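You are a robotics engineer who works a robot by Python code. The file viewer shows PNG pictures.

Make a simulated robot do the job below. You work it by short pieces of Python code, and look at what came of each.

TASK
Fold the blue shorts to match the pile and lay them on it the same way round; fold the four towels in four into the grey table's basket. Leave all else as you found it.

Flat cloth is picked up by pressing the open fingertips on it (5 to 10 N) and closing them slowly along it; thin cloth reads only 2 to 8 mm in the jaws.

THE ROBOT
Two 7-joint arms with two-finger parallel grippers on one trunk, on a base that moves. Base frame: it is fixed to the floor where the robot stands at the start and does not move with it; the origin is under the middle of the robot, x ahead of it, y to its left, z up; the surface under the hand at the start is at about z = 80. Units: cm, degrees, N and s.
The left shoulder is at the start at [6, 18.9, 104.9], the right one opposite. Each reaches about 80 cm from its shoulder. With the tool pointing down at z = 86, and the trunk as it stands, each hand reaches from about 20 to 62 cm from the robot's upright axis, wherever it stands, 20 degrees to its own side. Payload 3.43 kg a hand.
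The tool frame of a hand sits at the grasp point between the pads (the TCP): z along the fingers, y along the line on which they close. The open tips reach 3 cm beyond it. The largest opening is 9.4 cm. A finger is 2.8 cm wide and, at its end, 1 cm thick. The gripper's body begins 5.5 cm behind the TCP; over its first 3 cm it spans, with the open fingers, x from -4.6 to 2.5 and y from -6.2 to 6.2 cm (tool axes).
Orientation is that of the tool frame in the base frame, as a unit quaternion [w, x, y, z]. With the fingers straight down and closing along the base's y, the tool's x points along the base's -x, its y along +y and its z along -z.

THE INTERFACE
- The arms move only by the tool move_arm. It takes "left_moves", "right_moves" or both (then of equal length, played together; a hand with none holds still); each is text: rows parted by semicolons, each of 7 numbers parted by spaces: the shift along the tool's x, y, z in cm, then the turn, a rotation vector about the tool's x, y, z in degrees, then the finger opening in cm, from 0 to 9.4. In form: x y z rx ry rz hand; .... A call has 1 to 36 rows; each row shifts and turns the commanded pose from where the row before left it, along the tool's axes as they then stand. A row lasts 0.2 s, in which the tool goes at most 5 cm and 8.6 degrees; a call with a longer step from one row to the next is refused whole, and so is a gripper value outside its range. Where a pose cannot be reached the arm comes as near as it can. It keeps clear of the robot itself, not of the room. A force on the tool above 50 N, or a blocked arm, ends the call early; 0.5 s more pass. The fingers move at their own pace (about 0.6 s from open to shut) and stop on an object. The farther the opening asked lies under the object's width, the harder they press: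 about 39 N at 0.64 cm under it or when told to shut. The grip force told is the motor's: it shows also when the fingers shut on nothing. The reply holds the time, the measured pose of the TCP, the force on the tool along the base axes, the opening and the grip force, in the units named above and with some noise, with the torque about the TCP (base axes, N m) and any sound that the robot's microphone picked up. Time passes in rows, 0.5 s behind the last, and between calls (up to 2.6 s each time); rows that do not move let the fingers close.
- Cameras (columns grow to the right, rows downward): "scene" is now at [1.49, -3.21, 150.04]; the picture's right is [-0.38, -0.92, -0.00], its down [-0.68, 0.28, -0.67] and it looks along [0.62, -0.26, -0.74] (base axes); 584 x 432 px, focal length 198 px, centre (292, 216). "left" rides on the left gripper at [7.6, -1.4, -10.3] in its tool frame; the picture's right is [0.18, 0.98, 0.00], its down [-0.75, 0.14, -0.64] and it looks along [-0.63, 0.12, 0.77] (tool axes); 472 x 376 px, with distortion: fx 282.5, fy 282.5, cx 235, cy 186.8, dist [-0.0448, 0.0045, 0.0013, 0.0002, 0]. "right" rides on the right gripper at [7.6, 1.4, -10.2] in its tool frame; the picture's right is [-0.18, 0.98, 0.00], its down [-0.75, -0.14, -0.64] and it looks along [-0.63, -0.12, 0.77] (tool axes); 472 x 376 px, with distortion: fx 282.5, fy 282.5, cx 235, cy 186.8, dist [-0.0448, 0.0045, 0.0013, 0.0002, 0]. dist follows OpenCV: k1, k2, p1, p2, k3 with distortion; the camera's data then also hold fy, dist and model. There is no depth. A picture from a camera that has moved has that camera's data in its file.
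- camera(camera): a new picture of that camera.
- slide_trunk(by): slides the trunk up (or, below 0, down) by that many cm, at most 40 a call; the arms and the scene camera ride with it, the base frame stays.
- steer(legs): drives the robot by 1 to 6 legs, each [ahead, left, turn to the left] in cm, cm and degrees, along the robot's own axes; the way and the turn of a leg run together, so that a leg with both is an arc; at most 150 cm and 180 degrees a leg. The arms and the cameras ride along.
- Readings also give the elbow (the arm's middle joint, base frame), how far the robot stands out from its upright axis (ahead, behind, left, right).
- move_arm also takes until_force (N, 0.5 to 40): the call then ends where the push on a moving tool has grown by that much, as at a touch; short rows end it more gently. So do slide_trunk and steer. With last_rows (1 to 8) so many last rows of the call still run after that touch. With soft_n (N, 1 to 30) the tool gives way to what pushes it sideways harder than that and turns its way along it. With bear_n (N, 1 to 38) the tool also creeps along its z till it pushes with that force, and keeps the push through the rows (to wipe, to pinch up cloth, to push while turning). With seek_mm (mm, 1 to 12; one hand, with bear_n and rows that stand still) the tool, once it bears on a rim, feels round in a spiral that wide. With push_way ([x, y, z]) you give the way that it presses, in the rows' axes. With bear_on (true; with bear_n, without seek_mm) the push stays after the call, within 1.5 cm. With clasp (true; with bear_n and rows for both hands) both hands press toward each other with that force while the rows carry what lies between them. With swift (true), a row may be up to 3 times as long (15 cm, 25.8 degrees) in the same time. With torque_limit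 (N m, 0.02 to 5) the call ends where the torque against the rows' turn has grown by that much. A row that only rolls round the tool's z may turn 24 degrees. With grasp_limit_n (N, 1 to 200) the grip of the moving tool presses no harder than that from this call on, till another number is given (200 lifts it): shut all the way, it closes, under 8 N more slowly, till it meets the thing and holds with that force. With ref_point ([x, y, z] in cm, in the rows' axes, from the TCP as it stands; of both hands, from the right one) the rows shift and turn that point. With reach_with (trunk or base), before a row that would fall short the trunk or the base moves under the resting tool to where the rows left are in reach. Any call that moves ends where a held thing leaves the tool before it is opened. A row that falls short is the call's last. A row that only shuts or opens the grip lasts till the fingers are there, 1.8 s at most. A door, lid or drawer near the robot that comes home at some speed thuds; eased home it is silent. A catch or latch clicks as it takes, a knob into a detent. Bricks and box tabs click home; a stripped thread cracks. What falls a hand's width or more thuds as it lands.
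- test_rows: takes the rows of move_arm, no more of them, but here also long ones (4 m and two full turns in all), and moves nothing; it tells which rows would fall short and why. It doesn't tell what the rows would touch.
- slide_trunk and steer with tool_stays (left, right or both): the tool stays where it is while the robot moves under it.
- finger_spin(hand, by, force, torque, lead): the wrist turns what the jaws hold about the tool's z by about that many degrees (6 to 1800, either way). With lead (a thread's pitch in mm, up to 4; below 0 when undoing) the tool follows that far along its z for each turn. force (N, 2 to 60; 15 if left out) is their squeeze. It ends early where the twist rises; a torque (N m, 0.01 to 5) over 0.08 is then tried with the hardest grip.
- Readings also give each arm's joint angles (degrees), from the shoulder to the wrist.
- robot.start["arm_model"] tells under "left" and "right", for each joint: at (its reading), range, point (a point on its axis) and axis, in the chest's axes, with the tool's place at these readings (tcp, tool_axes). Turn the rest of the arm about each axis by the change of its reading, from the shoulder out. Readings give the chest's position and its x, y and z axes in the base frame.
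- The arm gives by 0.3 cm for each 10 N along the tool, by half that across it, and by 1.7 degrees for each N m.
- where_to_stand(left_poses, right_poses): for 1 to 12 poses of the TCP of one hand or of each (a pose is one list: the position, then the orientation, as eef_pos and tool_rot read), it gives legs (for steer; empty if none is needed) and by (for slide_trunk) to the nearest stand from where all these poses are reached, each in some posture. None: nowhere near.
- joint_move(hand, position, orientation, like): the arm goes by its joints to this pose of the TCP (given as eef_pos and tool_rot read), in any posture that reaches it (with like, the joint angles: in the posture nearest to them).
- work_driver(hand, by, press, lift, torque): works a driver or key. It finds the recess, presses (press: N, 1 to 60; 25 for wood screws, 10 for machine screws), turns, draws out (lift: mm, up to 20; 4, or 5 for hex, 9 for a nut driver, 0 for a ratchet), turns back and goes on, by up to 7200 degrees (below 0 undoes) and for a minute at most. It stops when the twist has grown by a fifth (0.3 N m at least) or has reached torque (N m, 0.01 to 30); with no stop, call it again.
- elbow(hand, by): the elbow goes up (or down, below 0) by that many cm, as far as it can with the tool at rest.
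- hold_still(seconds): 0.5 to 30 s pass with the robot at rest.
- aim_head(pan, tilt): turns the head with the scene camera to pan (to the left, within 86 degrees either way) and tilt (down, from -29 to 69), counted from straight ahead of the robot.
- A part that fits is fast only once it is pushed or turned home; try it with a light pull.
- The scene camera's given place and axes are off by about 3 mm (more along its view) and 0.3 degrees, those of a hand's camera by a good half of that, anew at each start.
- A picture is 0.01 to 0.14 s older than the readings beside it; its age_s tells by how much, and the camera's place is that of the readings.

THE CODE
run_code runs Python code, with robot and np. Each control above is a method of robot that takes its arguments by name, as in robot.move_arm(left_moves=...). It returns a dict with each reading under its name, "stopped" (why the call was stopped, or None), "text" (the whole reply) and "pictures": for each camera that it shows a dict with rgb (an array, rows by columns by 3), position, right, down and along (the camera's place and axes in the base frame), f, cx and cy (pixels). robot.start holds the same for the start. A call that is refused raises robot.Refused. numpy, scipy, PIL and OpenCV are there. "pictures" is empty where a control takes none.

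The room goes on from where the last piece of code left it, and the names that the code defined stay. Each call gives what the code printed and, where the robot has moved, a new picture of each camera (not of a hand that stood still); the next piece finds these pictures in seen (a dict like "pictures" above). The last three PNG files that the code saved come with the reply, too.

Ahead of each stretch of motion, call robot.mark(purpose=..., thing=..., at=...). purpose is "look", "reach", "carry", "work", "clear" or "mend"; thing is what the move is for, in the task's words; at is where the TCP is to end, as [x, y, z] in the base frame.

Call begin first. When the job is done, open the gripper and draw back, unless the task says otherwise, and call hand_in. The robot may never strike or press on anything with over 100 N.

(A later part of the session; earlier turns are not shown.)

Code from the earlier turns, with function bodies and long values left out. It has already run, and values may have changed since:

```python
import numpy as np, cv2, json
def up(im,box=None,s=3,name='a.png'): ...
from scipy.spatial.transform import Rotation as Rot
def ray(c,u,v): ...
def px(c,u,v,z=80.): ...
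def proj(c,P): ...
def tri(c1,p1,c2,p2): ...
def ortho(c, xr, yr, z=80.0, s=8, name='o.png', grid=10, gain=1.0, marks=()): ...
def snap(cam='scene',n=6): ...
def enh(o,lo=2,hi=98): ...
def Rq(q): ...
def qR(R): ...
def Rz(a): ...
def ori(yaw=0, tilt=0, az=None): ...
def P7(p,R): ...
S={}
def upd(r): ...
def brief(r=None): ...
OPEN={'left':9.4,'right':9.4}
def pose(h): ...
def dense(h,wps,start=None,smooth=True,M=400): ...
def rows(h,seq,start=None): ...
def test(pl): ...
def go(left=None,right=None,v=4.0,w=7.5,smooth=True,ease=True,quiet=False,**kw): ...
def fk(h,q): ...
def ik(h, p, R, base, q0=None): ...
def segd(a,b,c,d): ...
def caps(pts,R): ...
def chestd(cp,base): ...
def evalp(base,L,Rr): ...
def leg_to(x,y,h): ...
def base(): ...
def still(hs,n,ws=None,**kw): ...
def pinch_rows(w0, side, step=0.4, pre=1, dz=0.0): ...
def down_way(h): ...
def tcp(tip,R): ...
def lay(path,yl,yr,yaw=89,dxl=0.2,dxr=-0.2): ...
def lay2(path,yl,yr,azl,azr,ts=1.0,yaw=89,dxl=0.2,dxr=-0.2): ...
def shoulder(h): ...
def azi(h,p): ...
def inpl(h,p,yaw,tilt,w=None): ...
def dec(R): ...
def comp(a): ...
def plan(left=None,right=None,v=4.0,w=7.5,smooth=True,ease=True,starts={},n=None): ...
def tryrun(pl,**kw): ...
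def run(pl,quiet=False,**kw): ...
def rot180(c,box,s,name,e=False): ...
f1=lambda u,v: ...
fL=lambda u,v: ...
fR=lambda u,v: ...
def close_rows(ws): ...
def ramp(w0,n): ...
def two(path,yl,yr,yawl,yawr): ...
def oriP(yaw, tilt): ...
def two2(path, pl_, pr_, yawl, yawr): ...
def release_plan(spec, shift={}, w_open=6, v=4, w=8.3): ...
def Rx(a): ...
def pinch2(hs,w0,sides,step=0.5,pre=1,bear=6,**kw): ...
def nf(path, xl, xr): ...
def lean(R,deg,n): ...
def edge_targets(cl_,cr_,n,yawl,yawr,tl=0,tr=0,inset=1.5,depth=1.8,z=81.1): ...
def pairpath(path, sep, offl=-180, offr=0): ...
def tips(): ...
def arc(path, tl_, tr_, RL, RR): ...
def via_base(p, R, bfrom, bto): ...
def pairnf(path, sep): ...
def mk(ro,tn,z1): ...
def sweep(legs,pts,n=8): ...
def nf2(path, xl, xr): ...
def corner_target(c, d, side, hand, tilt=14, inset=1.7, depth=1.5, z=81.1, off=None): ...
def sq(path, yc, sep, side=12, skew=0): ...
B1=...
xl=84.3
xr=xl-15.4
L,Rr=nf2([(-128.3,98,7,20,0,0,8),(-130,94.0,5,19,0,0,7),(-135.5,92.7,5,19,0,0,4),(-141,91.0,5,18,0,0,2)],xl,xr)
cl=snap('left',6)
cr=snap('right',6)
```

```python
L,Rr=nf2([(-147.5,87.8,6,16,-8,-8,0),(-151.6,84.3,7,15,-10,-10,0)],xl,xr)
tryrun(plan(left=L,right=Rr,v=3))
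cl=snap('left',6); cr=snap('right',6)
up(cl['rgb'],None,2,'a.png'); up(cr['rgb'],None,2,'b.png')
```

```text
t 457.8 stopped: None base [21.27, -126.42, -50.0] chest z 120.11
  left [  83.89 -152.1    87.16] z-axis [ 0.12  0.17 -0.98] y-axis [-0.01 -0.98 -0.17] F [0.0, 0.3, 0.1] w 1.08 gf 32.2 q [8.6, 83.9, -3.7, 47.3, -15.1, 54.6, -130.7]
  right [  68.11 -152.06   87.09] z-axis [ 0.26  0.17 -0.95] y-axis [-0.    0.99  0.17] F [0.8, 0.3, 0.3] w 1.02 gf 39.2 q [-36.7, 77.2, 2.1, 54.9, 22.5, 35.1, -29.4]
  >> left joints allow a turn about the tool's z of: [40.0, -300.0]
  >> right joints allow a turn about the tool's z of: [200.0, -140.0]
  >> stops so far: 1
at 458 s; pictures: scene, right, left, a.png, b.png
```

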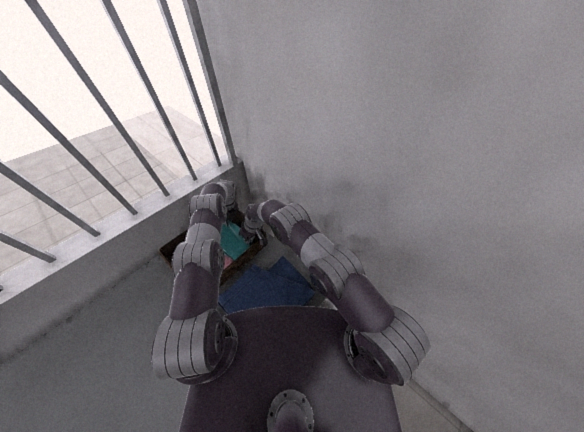

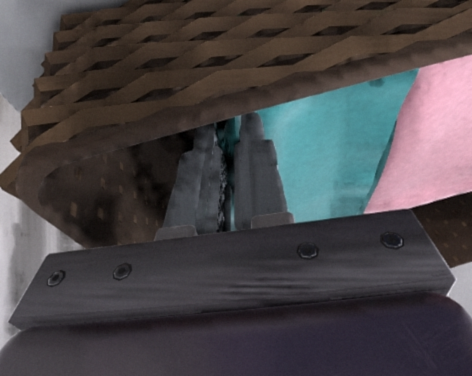

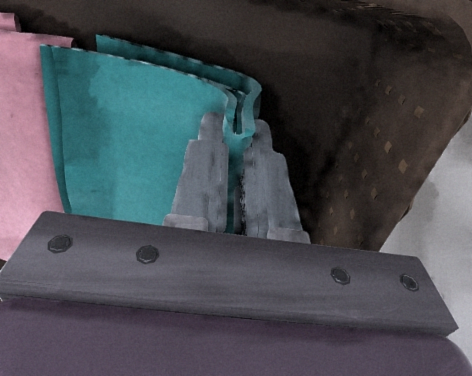

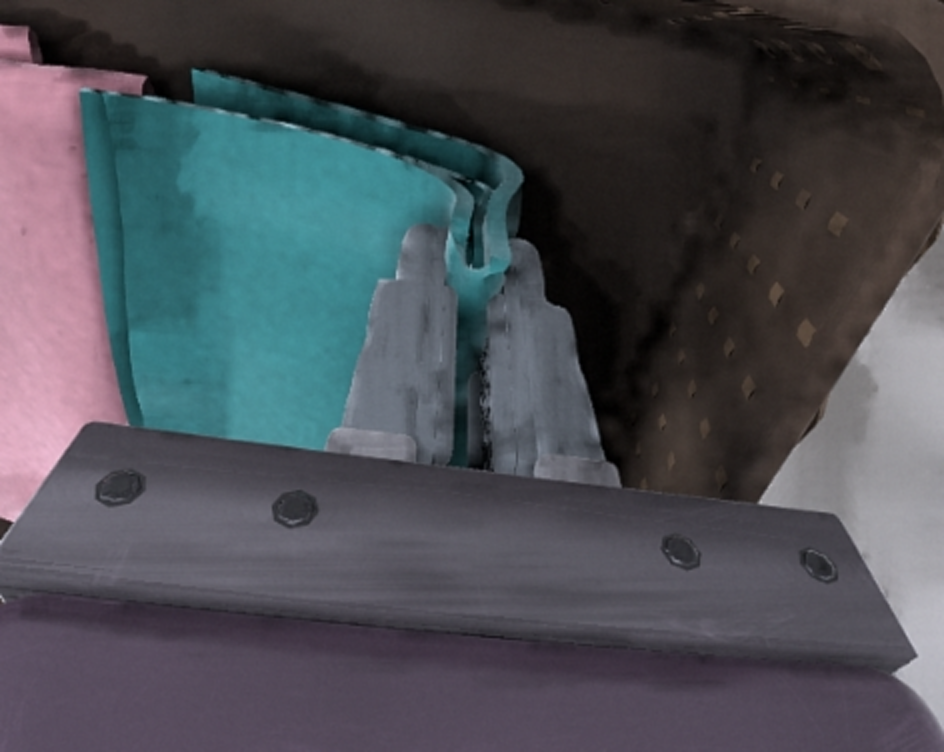

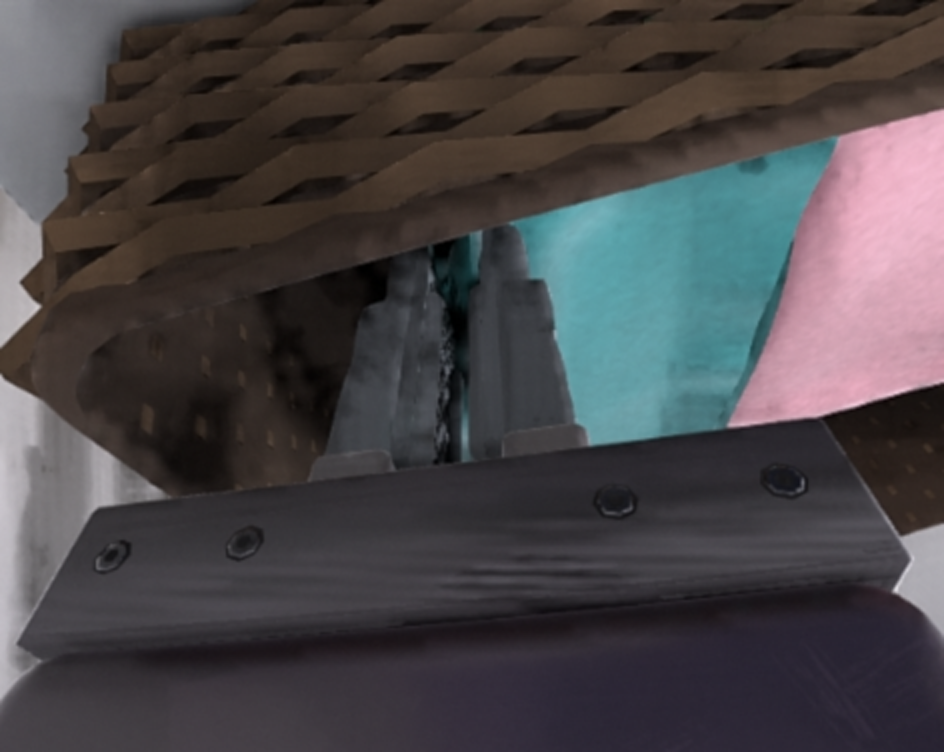

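```python
print(px(cl,41,45,83.0),px(cl,52,47,83.3),px(cl,96,35,81.7),px(cl,72,38,83),tips())
ortho(cl,(76,92),(-160,-134),82.5,34,'a.png',grid=2,gain=1.3)
```

```text
[  86.8530873  -139.71390412   83.        ] [  86.92985466 -140.63159548   83.3       ] [  87.7181386  -142.30385306   81.7       ] [  87.53683716 -141.6841355    83.        ] [array([  84.2582046 , -151.58374508,   84.22778135]), array([  68.879232  , -151.56313122,   84.23318297])]
at 458 s; pictures: a.png
```

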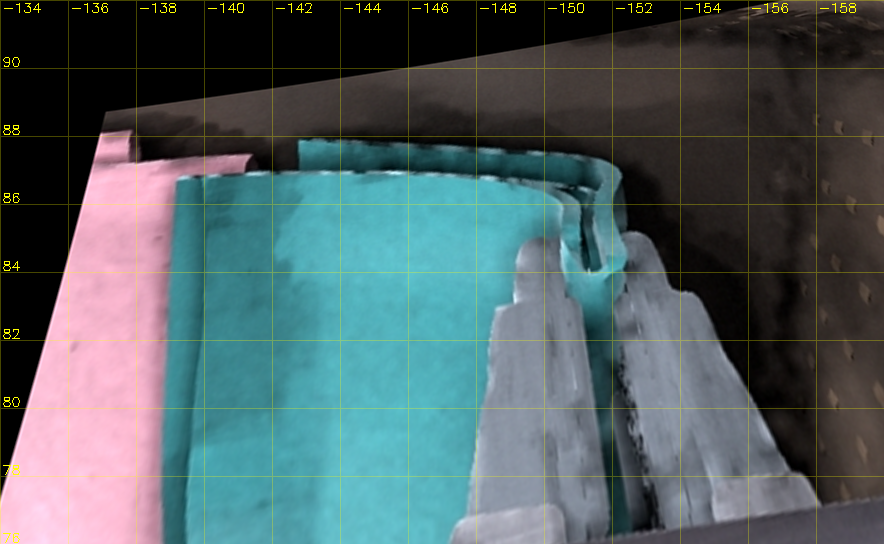

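```python
a,Ra=pose('left'); b,Rb=pose('right')
RLu=ori(-150,14,-30); RRu=ori(35,14,-10)
pl=release_plan({'left':[(a+[-0.5,-2.0,6],Ra,3.6),(np.array([76,-142,103.]),RLu,4.2)],
                 'right':[(b+[0,-2.0,6],Rb,3.6),(np.array([60,-153,103.]),RRu,4.2)]},w_open=3.6,shift={'left':[0,-1.6,0.5],'right':[0,-1.6,0.5]})
robot.mark(purpose='clear',thing='teal towel',at=[60,-153,103])
if tryrun(pl):
    cl=snap('left',6); cr=snap('right',6)
    ortho(cl,(60,92),(-162,-120),82.5,20,'a.png',grid=5); ortho(cr,(60,92),(-162,-120),82.5,20,'b.png',grid=5)
```

```text
left hand would fall short: row 2, 3, 5 (row 2: joint 6 at its end (1 is at the shoulder); short by 0.8 cm and 0.0 degrees; another posture of the arm reaches the last pose; with reach_with the robot looks for a place from which the rows are in reach)
at 458 s; pictures: scene
```

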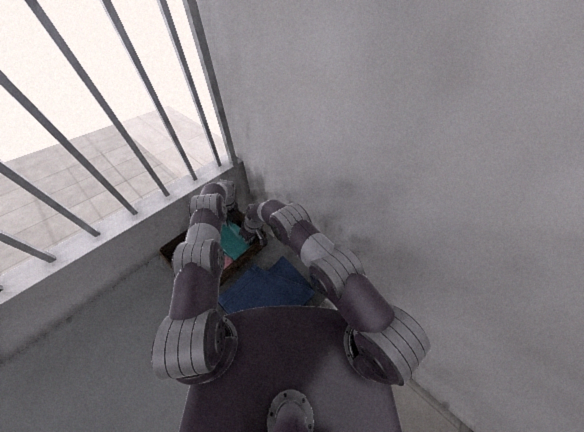

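```python
def release2(spec,shift,R1,w_open=4,v=4,w=8.3):
    # as release_plan, but the tool also turns about its tips to R1 while the jaws open
    st={};pre={};old=dict(OPEN)
    for h in spec:
        p,R=pose(h); t=p+3*R[:,2]; d=np.array(shift[h],float); Rn=R1.get(h,R); rv=Rot.from_matrix(Rn@R.T).as_rotvec()
        Rs=[Rot.from_rotvec(rv*f).as_matrix()@R for f in(0.2,0.6,1)]
        pre[h]=[(tcp(t+d*f,Q),Q,ww) for f,Q,ww in zip((0,0.5,1),Rs,(w_open/2,w_open,w_open))]; st[h]=pre[h][-1][:2]; OPEN[h]=w_open
    a=plan(left=spec.get('left'),right=spec.get('right'),v=v,w=w,starts=st); OPEN.update(old)
    return {h:pre[h]+a[h] for h in spec}
tl_,tr_=tips(); Ra2=ori(-180,8,0); Rb2=ori(0,15,0); Ra3=Rx(-3)@ori(-180,11,0)
pl=release2({'left':[(tcp(tl_+[-0.3,-2.0,6.5],Ra3),Ra3,3.6),(np.array([76,-142,103.]),RLu,4.2)],
             'right':[(tcp(tr_+[0,-2.0,6.5],Rb2),Rb2,3.6),(np.array([60,-153,103.]),RRu,4.2)]},{'left':[0,-1.7,0.5],'right':[0,-1.7,0.5]},{'left':Ra2,'right':Rb2},w_open=3.6)
if tryrun(pl):
    cl=snap('left',6); cr=snap('right',6)
    ortho(cl,(60,92),(-162,-120),82.5,20,'a.png',grid=5); ortho(cr,(60,92),(-162,-120),82.5,20,'b.png',grid=5)
```

```text
t 460.5 stopped: None base [21.27, -126.42, -50.1] chest z 120.3
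  left [  76.06 -142.05  103.01] z-axis [ 0.21 -0.12 -0.97] y-axis [ 0.48 -0.85  0.21] F [-0.2, -1.3, 0.3] w 4.03 gf 0.0 q [17.2, 32.6, 5.0, 110.5, -2.2, 17.8, -115.5]
  right [  60.04 -153.1   102.93] z-axis [ 0.23 -0.04 -0.97] y-axis [-0.55  0.82 -0.16] F [0.6, 0.1, 0.7] w 4.22 gf 0.1 q [-38.4, 39.7, 9.5, 87.6, 1.2, 29.5, -47.5]
  >> left joints allow a turn about the tool's z of: [60.0, -290.0]
  >> right joints allow a turn about the tool's z of: [220.0, -120.0]
  >> stops so far: 1
at 460 s; pictures: scene, right, left, a.png, b.png
```

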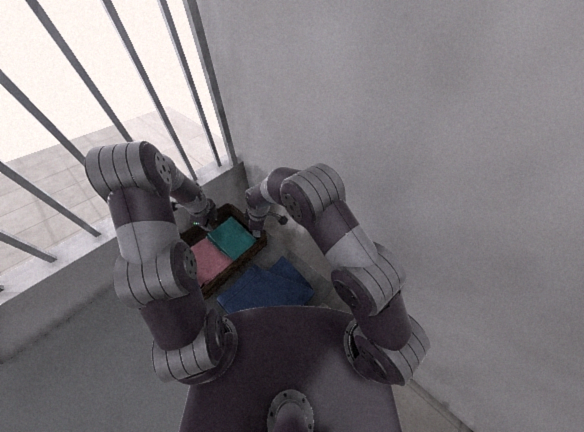

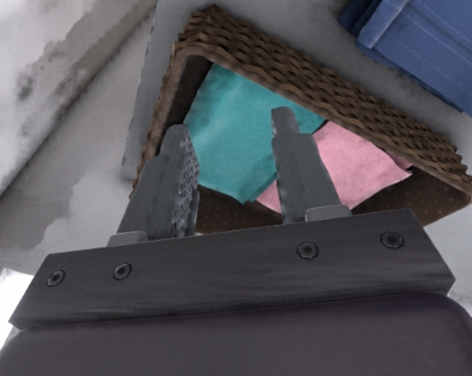

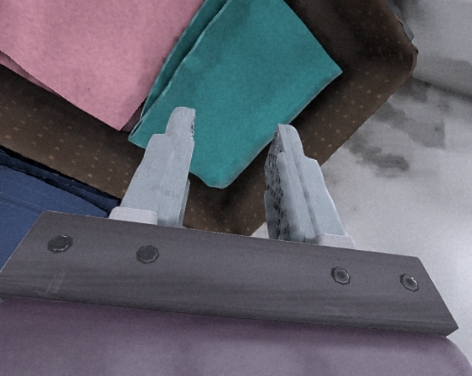

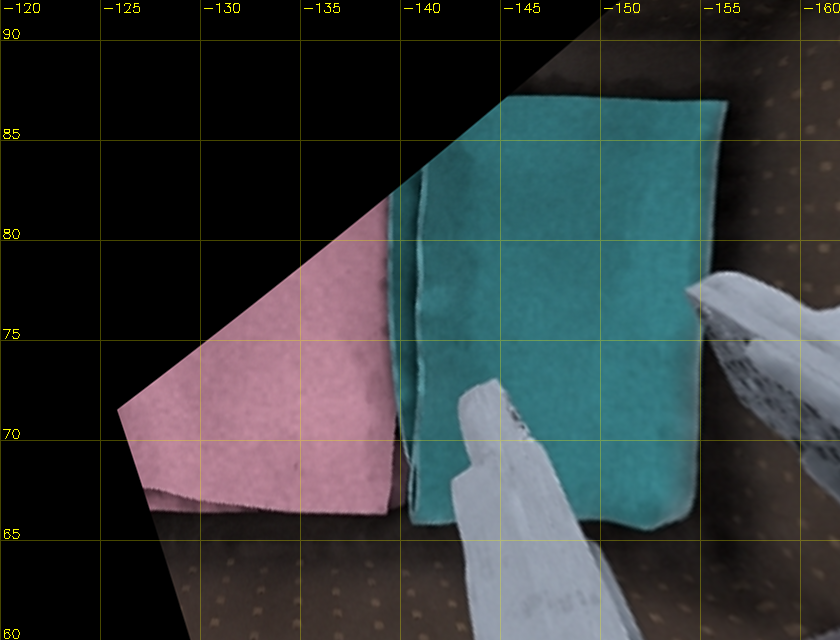

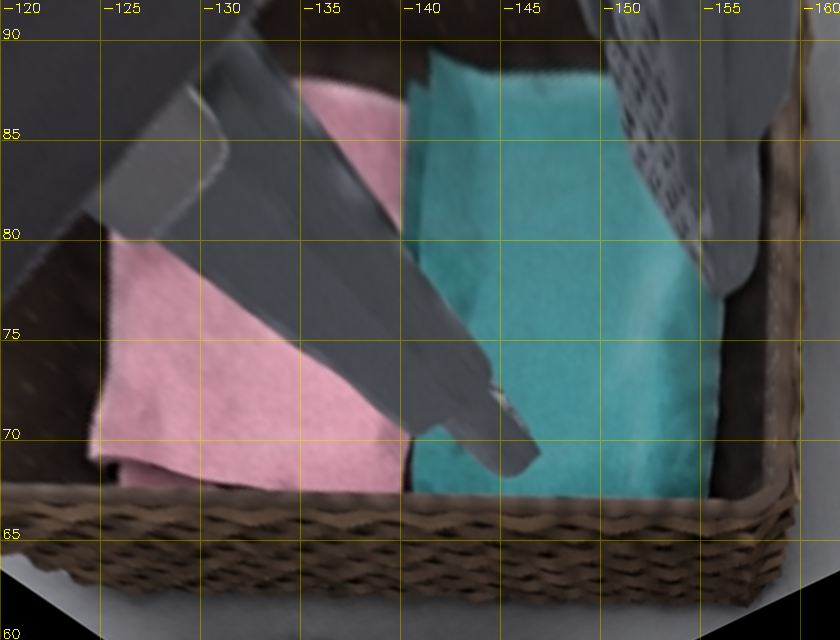

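```python
def legs_to(*stands):
    b0=list(S['robot x, y, heading']); out=[]
    for s in stands:
        out.append(leg_to(*s)); S['robot x, y, heading']=list(s)
    S['robot x, y, heading']=b0; return out
legs=legs_to((19,-92,-6),(26.5,-24.5,0)); print(legs)
print(sweep(legs,[seen['left']['position'],seen['right']['position'],S['right_elbow']],4))
robot.mark(purpose='reach',thing='yellow towel',at=[72,-12,103])
r=upd(robot.steer(legs=legs)); brief()
cl=snap('left',6); cr=snap('right',6); cs=snap('scene',6)
ortho(cl,(60,98),(-28,10),80.6,20,'a.png',grid=5); ortho(cr,(60,98),(-28,10),80.6,20,'b.png',grid=5); ortho(cs,(30,100),(-40,15),81.5,13,'c.png',grid=5,gain=1.3)
```

```text
[[-18.65, 30.05, 44.1], [3.96, 67.83, 6.0]]
[[  23. -118.  -39.   83. -116.   58. -141.   40. -137.]
 [  23. -109.  -28.   81.  -96.   62. -125.   44. -124.]
 [  22. -100.  -17.   76.  -76.   63. -109.   45. -111.]
 [  19.  -92.   -6.   68.  -58.   61.  -93.   43.  -98.]
 [  22.  -75.   -4.   69.  -40.   63.  -75.   46.  -81.]
 [  24.  -58.   -3.   70.  -22.   65.  -57.   48.  -64.]
 [  25.  -41.   -1.   71.   -4.   67.  -39.   50.  -46.]
 [  26.  -24.    0.   71.   15.   68.  -21.   51.  -28.]]
t 466.5 stopped: None base [25.64, -23.55, 0.6] chest z 120.25
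  left [ 72.72   8.69 103.13] z-axis [ 0.23  0.09 -0.97] y-axis [ 0.96 -0.17  0.21] F [0.4, -0.5, 0.1] w 4.03 gf 0.1 q [17.1, 32.4, 4.9, 110.6, -2.5, 18.1, -114.6]
  right [ 71.05 -10.67 103.02] z-axis [ 0.18  0.16 -0.97] y-axis [-0.98  0.09 -0.16] F [0.2, 0.5, 0.5] w 4.22 gf 0.0 q [-38.3, 39.5, 9.5, 87.7, 1.3, 29.6, -47.4]
  >> stops so far: 1
at 467 s; pictures: scene, right, left, a.png, b.png, c.png
```

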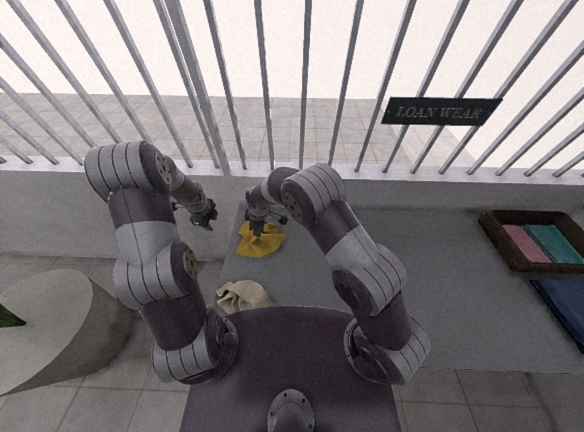

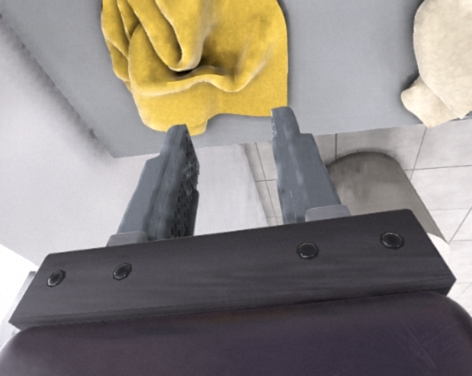

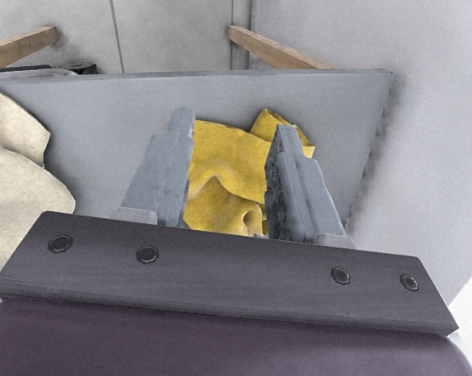

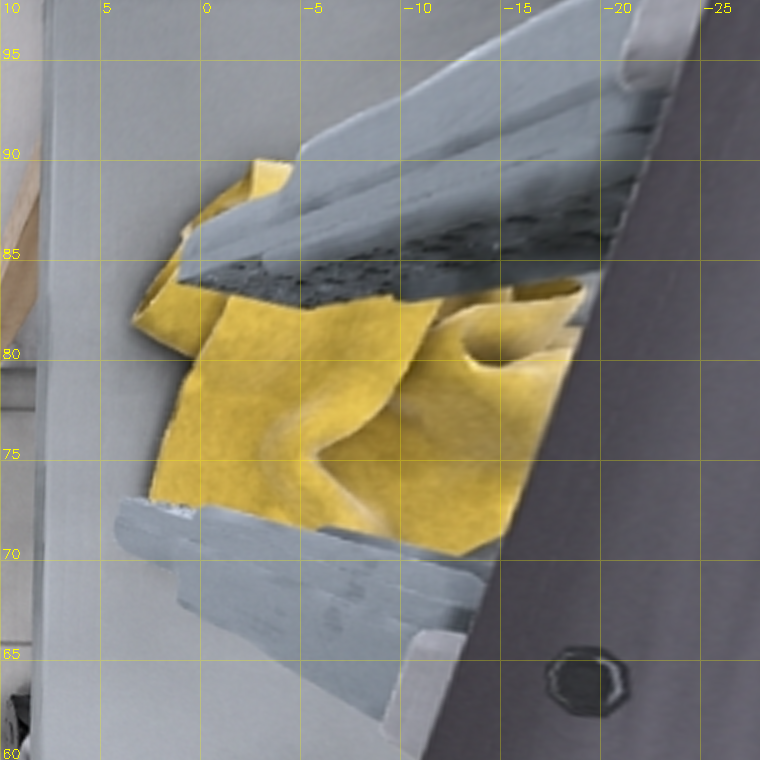

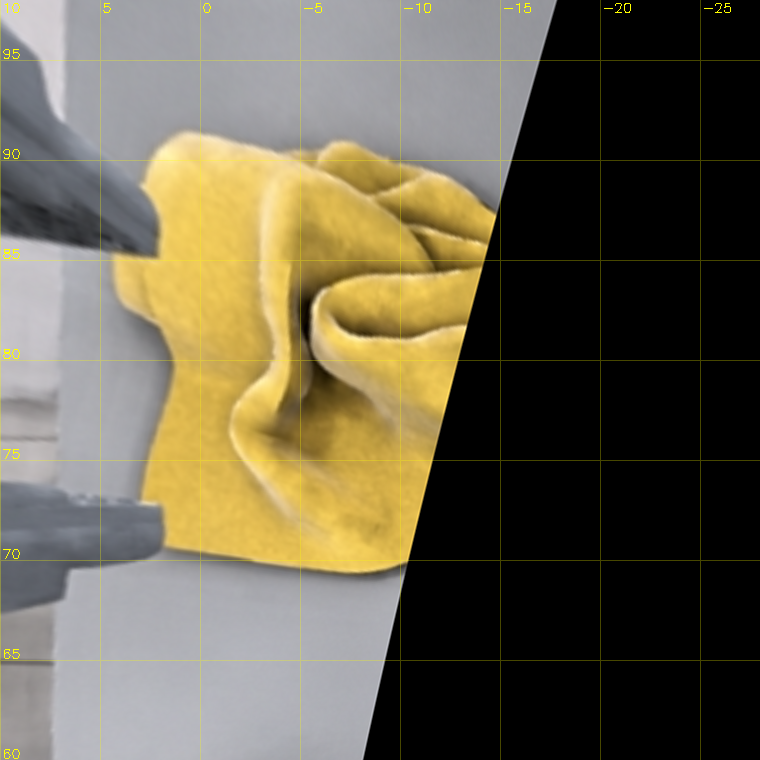

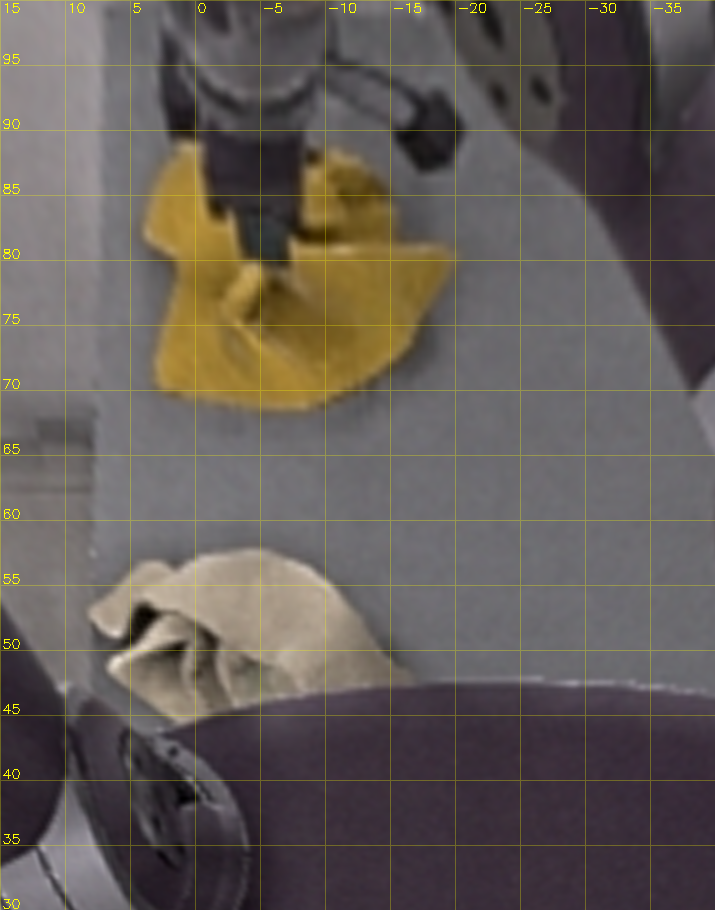

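```python
pL,RL,sL=corner_target((70.7,3.2),-98,1,'left',14,z=81.3)
pR,RR,sR=corner_target((80.7,-20.0),148,-1,'right',-4,z=81.3)
print(np.round(ik('left',pL,RL,base())[0]),np.round(ik('right',pR,RR,base(),q0=np.array([-27,60,10,60,0,40,-120.]))[0]))
robot.mark(purpose='reach',thing='yellow towel',at=[float(x) for x in pR])
if tryrun(plan(left=[(pL+[0,0,4],RL,4.2)],right=[(pR+[0,0,4],RR,4.2)])):
    cl=snap('left',6); cr=snap('right',6)
    ortho(cl,(64,80),(-8,8),80.4,40,'a.png',grid=2); ortho(cr,(72,88),(-26,-10),80.4,40,'b.png',grid=2)
```

```text
[  16.   44.   52.   57.   26.   33. -138.] [ -27.   74.   11.   53.   -3.   37. -118.]
t 469.0 stopped: None base [25.63, -23.55, 0.6] chest z 120.23
  left [71.8   2.21 88.14] z-axis [ 0.02 -0.25 -0.97] y-axis [ 0.99 -0.13  0.06] F [0.7, 0.5, 0.3] w 4.03 gf 0.0 q [16.1, 54.8, 12.2, 93.2, 33.2, 26.6, -145.6]
  right [ 79.8  -17.78  88.3 ] z-axis [ 0.09  0.01 -1.  ] y-axis [-0.53 -0.85 -0.05] F [0.0, 0.2, 0.1] w 4.22 gf 0.0 q [-27.4, 69.3, 6.5, 61.4, -3.2, 38.1, -117.6]
  >> left joints allow a turn about the tool's z of: [30.0, -310.0]
  >> right joints allow a turn about the tool's z of: [290.0, -50.0]
  >> stops so far: 1
at 469 s; pictures: scene, right, left, a.png, b.png
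```

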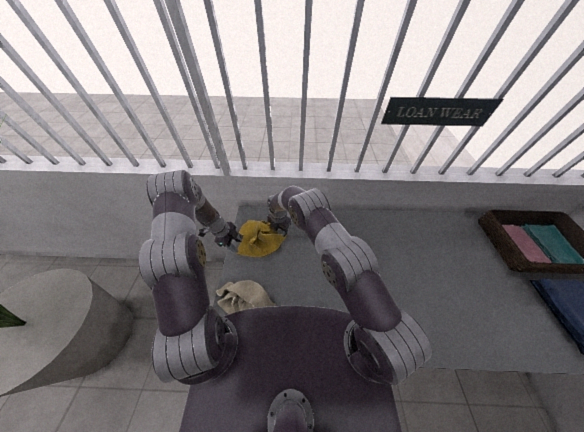

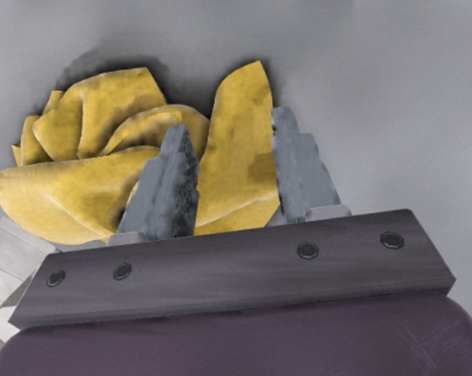

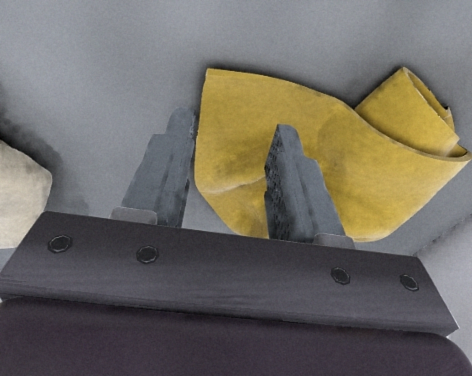

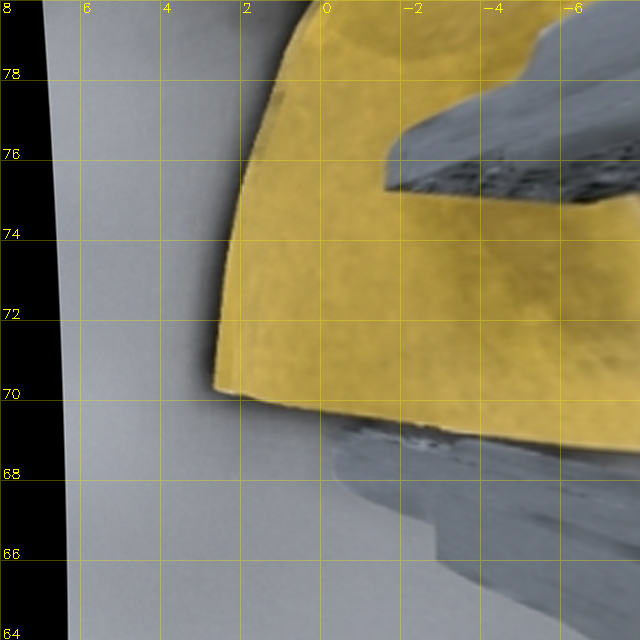

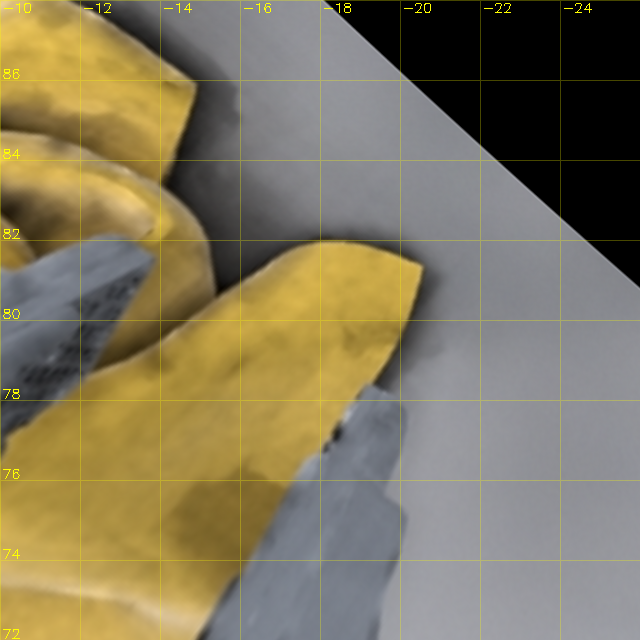

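```python
pL,RL,sL=corner_target((70.25,2.65),-100,1,'left',14,inset=1.8,depth=1.2,z=81.3)
pR,RR,sR=corner_target((81.2,-20.4),153,-1,'right',-4,inset=1.6,depth=1.15,z=81.4)
if tryrun(plan(left=[(pL,RL,3.6)],right=[(pR,RR,3.6)],v=2.5),quiet=True):
    cr=snap('right',3); up(cr['rgb'],None,2,'a.png')
    robot.mark(purpose='work',thing='yellow towel',at=[float(x) for x in pR])
    r=pinch2(['left','right'],3.6,[sL,sR],pre=5,bear=7)
tl_,tr_=tips(); print(tl_,tr_)
```

```text
t 472.7 stopped: None base [25.63, -23.56, 0.6] chest z 120.25
  left [72.55  0.92 83.79] z-axis [ 0.01 -0.24 -0.97] y-axis [ 0.98 -0.18  0.05] F [-1.8, 1.1, 8.3] w 0.56 gf 5.2 q [13.9, 62.5, 12.8, 86.1, 33.3, 25.6, -146.1]
  right [ 80.75 -17.38  84.12] z-axis [ 0.08  0.02 -1.  ] y-axis [-0.46 -0.89 -0.06] F [-1.3, -1.5, 7.3] w 0.71 gf 29.7 q [-27.0, 79.3, 4.3, 52.0, -2.0, 39.5, -123.7]
  >> left joints allow a turn about the tool's z of: [30.0, -320.0]
  >> right joints allow a turn about the tool's z of: [290.0, -50.0]
  >> stops so far: 1
[72.56678919  0.19130128 80.87989411] [ 81.00401157 -17.32455323  81.13128727]
at 473 s; pictures: scene, right, left, a.png
```

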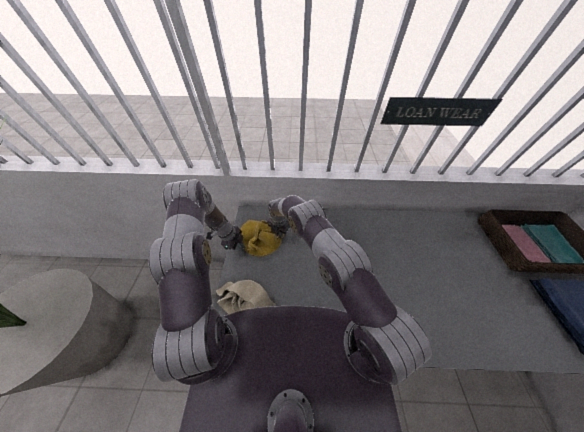

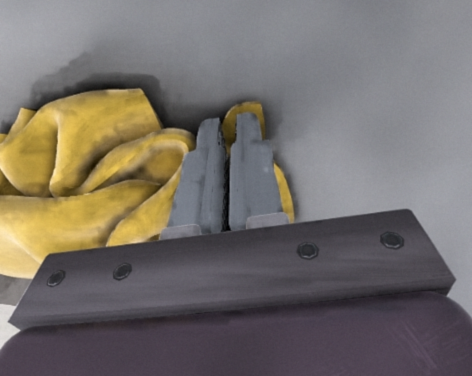

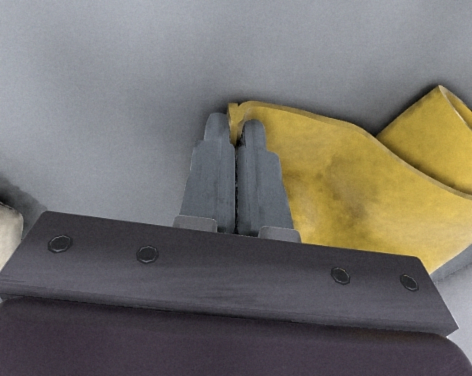

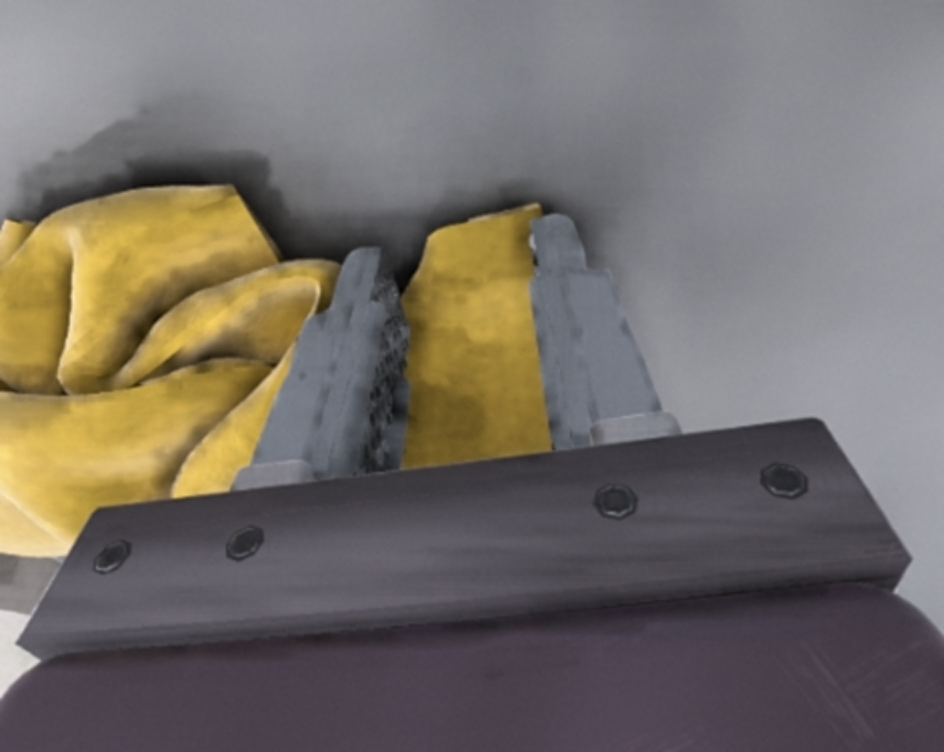

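```python
sep=24.5
a,Ra=pose('left'); b,Rb=pose('right')
L1,R1=pairpath([(77,-11,92,108,6,20)],22.5); L2,R2=sq([(81,106,14)],-21,sep,side=10)
R=ori(-92,10,-60); L1=[(tcp(L1[0][0]+3*L1[0][1][:,2],R),R)]
R=ori(128,8,30); R1=[(tcp(R1[0][0]+3*R1[0][1][:,2],R),R)]
pl=plan(left=[(a+[0,0,3],Ra)]+L1+L2,right=[(b+[0,-0.5,3],Rb)]+R1+R2,v=4)
robot.mark(purpose='work',thing='yellow towel',at=[86,-46,124])
tryrun(pl)
cs=snap('scene',6); up(cs['rgb'],(200,130,360,280),6,'a.png')
```

```text
t 476.1 stopped: None base [25.63, -23.55, 0.6] chest z 120.24
  left [ 80.45  -8.16 108.59] z-axis [ 0.23 -0.17 -0.96] y-axis [ 0.97 -0.    0.24] F [0.7, 0.3, -0.1] w 0.56 gf 4.8 q [-0.4, 35.1, 2.1, 94.7, 17.4, 35.7, -104.6]
  right [ 80.26 -33.72 108.51] z-axis [ 0.24  0.17 -0.96] y-axis [-0.97 -0.   -0.24] F [0.4, 0.8, 0.0] w 0.47 gf 39.2 q [-6.3, 30.3, 10.8, 90.6, 14.4, 34.0, -95.4]
  >> left joints allow a turn about the tool's z of: [60.0, -270.0]
  >> right joints allow a turn about the tool's z of: [260.0, -70.0]
  >> stops so far: 1
at 476 s; pictures: scene, right, left, a.png
```

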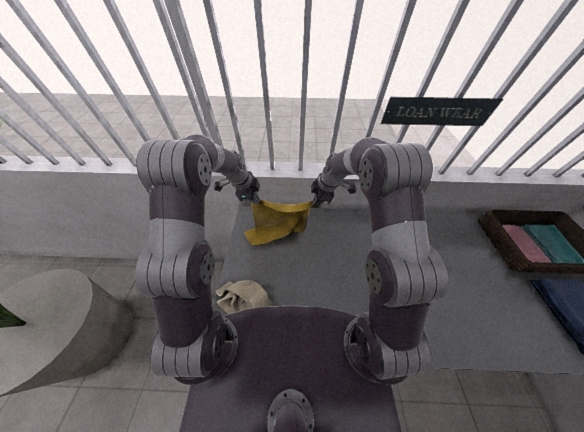

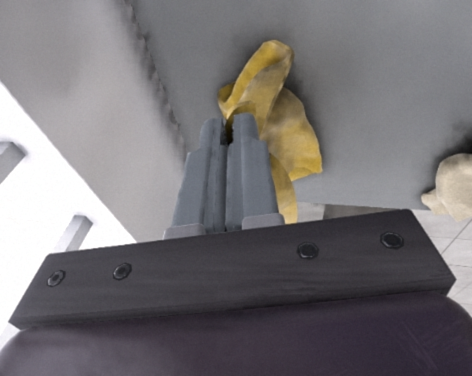

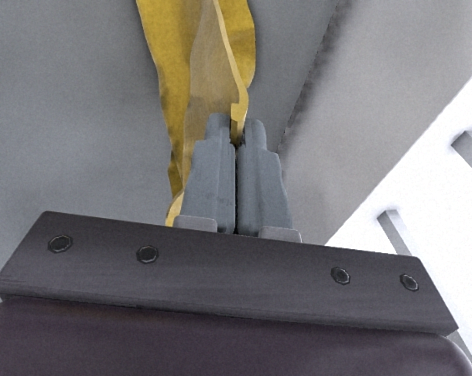

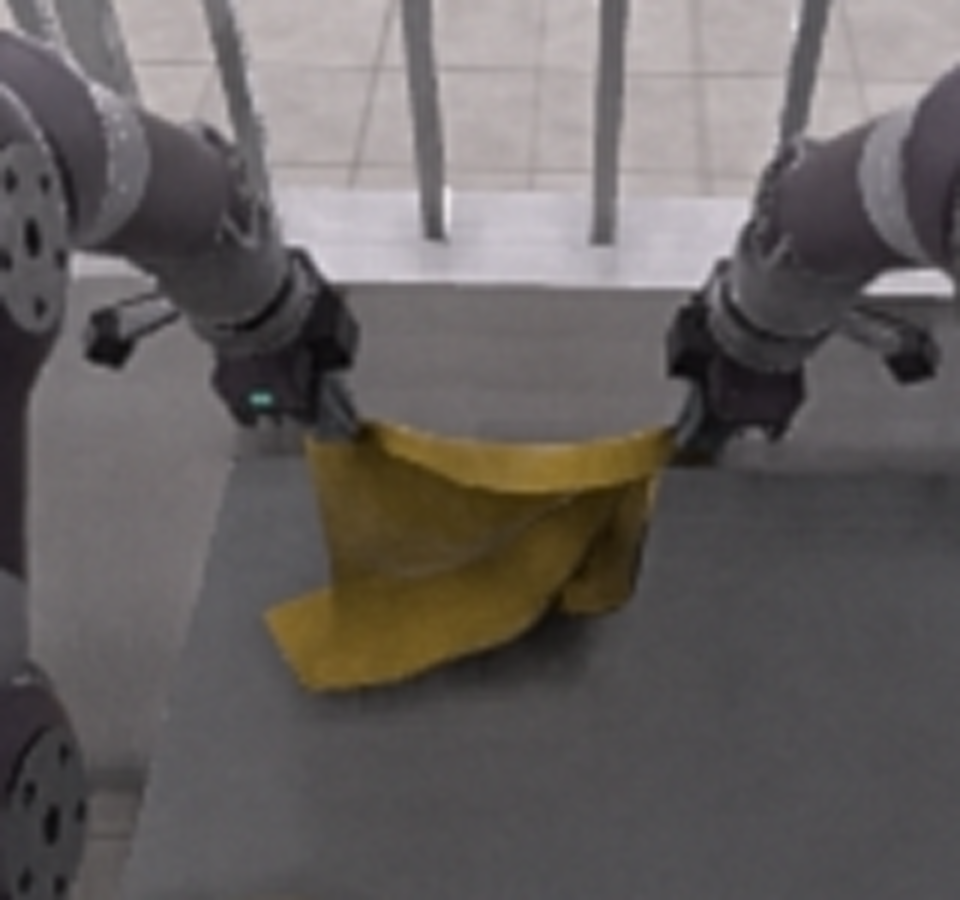

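```python
sep=26.3; yc=-33
L,Rr=sq([(84.5,115,23,0,-27),(87.5,122,30)],yc,sep,side=12)
tryrun(plan(left=L,right=Rr,v=4))
cs=snap('scene',8); up(enh(cs['rgb'][130:250,240:380]),None,7,'a.png')
cl=snap('left',6); cr=snap('right',6)
up(cl['rgb'],(100,0,330,200),4,'b.png'); up(cr['rgb'],(140,0,370,200),4,'c.png')
```

```text
t 478.8 stopped: None base [25.63, -23.55, 0.6] chest z 120.25
  left [ 85.98 -19.23 124.63] z-axis [ 0.49 -0.21 -0.85] y-axis [0.86 0.   0.5 ] F [1.0, -0.6, -0.2] w 0.56 gf 4.4 q [-13.6, 31.8, -6.0, 81.1, 8.0, 41.5, -84.5]
  right [ 86.04 -46.72 124.61] z-axis [ 0.49  0.21 -0.85] y-axis [-0.87 -0.   -0.5 ] F [0.8, 1.5, -0.1] w 0.47 gf 39.3 q [11.4, 26.2, 2.8, 77.9, 23.4, 47.9, -116.1]
  >> left joints allow a turn about the tool's z of: [80.0, -250.0]
  >> right joints allow a turn about the tool's z of: [280.0, -50.0]
  >> stops so far: 1
at 480 s; pictures: scene, right, left, a.png, b.png, c.png
```

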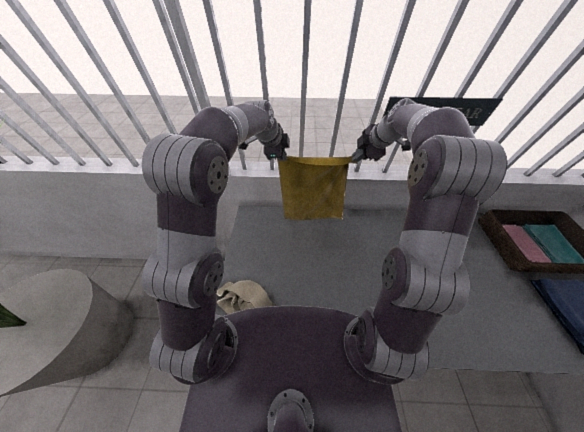

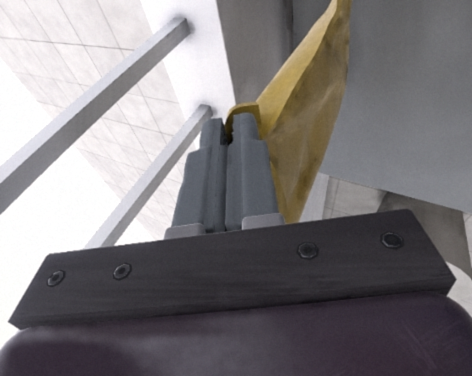

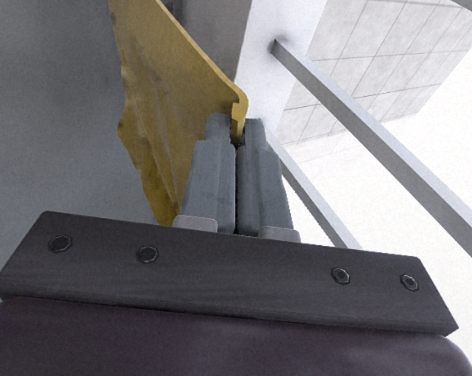

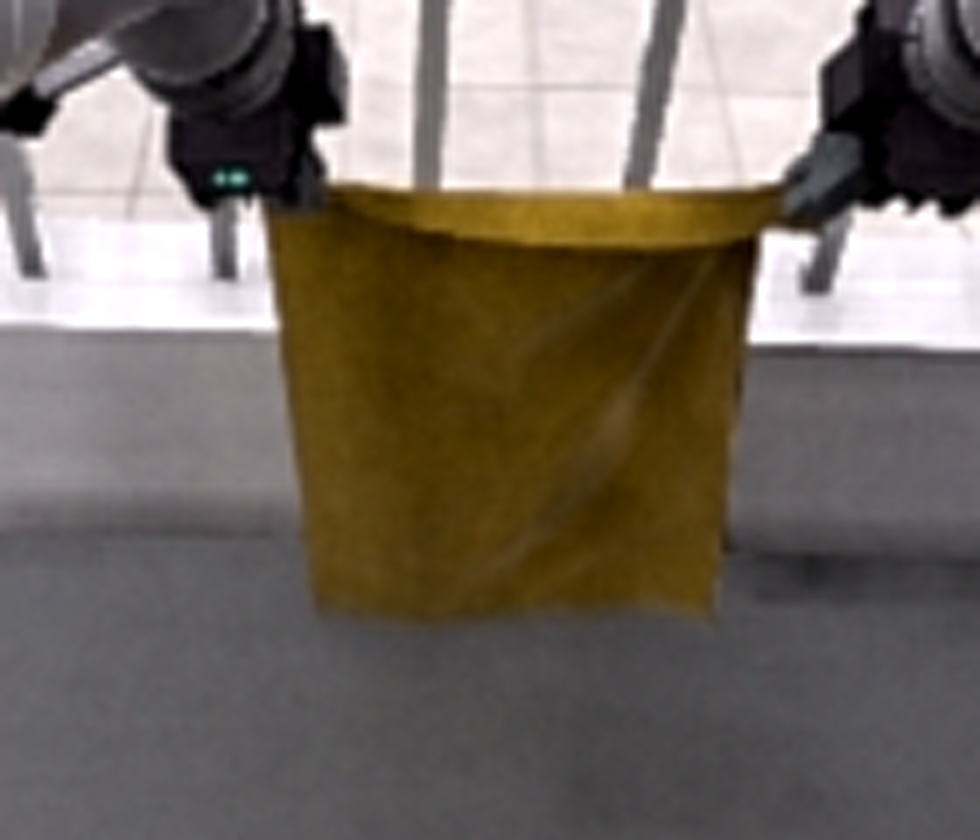

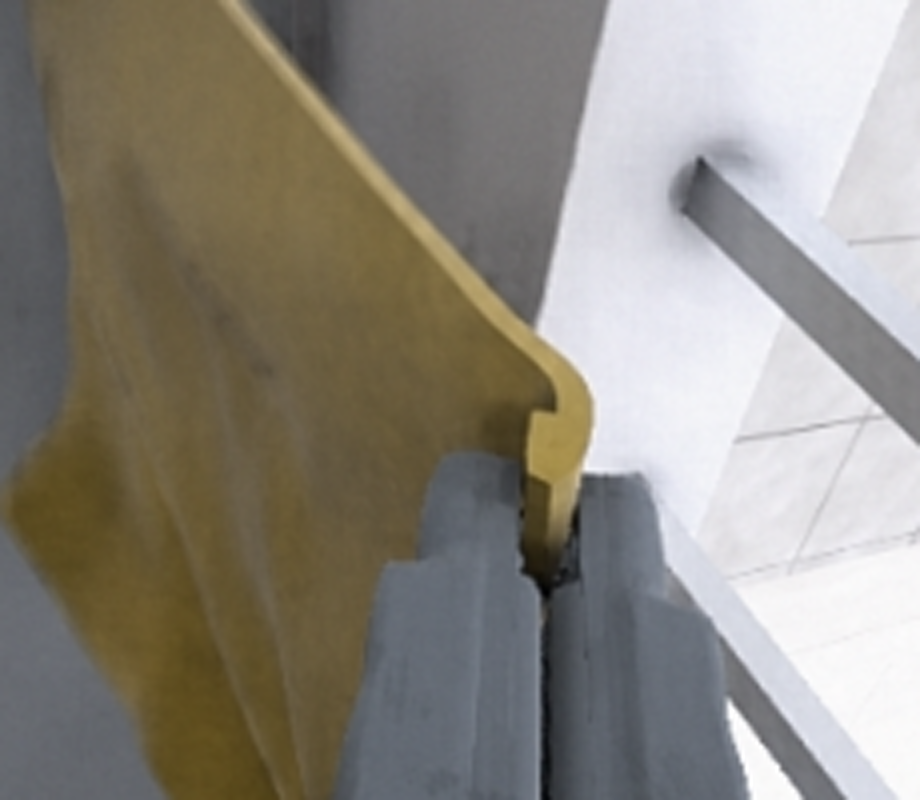

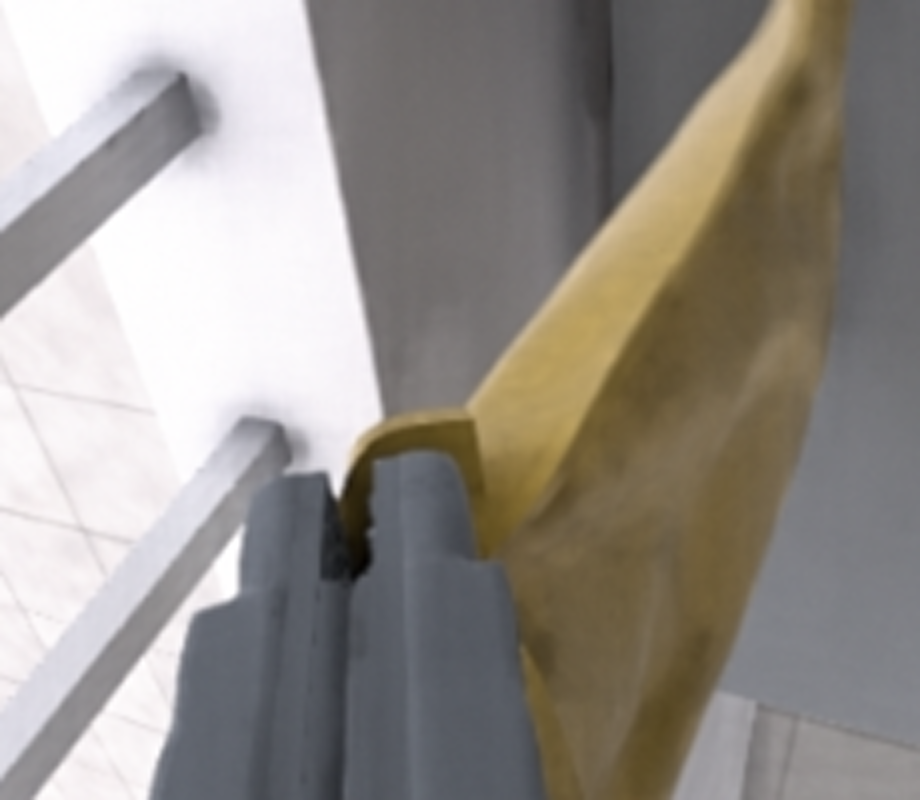

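```python
for u,v in [(285.3,217.3),(302,219),(325,217),(342,218.3)]:
    print([np.round(px(cs,u,v,z),1) for z in (82,84,86)])
b0=base(); ycb=b0[1]
for x0,t0 in [(36,8),(36,16),(34,14)]:
    X=b0[0]
    L,Rr=sq([(X+x0,121.5,t0),(X+x0+2,119.7,t0),(X+x0+7.5,117.3,t0+3),(X+x0+12.5,114.5,18),(X+x0+20.5,107.5,20),(X+x0+27.7,100,23),(X+x0+29.2,97.3,23)],ycb,sep,side=12)
    print(x0,t0,test(plan(left=L,right=Rr,v=4))[:230])
```

```text
[array([ 91.1, -19.4,  82. ]), array([ 89.5, -19.5,  84. ]), array([ 88. , -19.6,  86. ])]
[array([ 90. , -28.2,  82. ]), array([ 88.5, -28.1,  84. ]), array([ 87., -28.,  86.])]
[array([ 91.5, -40.4,  82. ]), array([ 90., -40.,  84.]), array([ 88.4, -39.6,  86. ])]
[array([ 90.7, -49.2,  82. ]), array([ 89.2, -48.6,  84. ]), array([ 87.7, -48. ,  86. ])]
36 8 right hand would fall short: row 7 (row 7: joint 6 at its end (1 is at the shoulder); short by 0.6 cm and 1.0 degrees; another posture of the arm reaches the last pose; with reach_with the robot looks for a place from which the ro
36 16 every row is in reach
34 14 every row is in reach
at 483 s; pictures: scene
```

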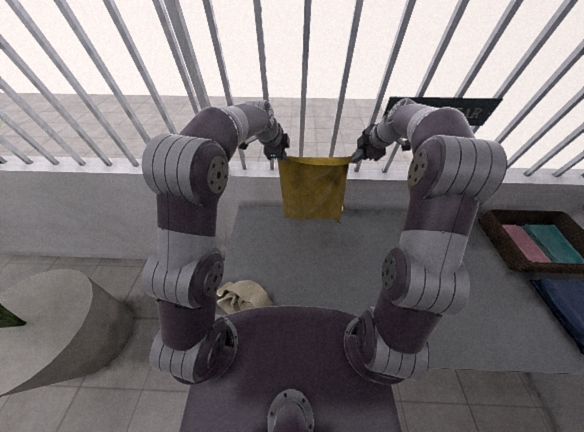

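```python
robot.mark(purpose='carry',thing='yellow towel',at=[57.5,-76,122.5])
r=upd(robot.steer(legs=[leg_to(24,-62,0)])); b0=base(); X=b0[0]; yc=b0[1]; print(b0)
L,Rr=sq([(X+34,120,15)],yc,sep,side=12)
tryrun(plan(left=L,right=Rr,v=3.5))
cs=snap('scene',8); up(enh(cs['rgb'][170:310,220:360]),None,6,'a.png')
```

```text
[ 24.24       -61.98        -0.18334587 120.24      ]
t 488.1 stopped: None base [23.65, -61.8, -0.1] chest z 120.5
  left [ 57.37 -48.12 122.79] z-axis [ 0.26 -0.21 -0.94] y-axis [ 0.96 -0.    0.26] F [1.1, -0.6, 0.0] w 0.56 gf 5.0 q [-2.1, -14.8, 5.0, 128.5, 15.7, 46.9, -98.8]
  right [ 57.41 -75.58 122.85] z-axis [ 0.26  0.21 -0.94] y-axis [-0.96  0.   -0.27] F [0.4, 1.0, -0.1] w 0.47 gf 39.3 q [-2.6, -14.4, 4.2, 128.9, 15.7, 46.4, -98.4]
  >> left joints allow a turn about the tool's z of: [70.0, -270.0]
  >> right joints allow a turn about the tool's z of: [270.0, -70.0]
  >> stops so far: 1
at 488 s; pictures: scene, right, left, a.png
```

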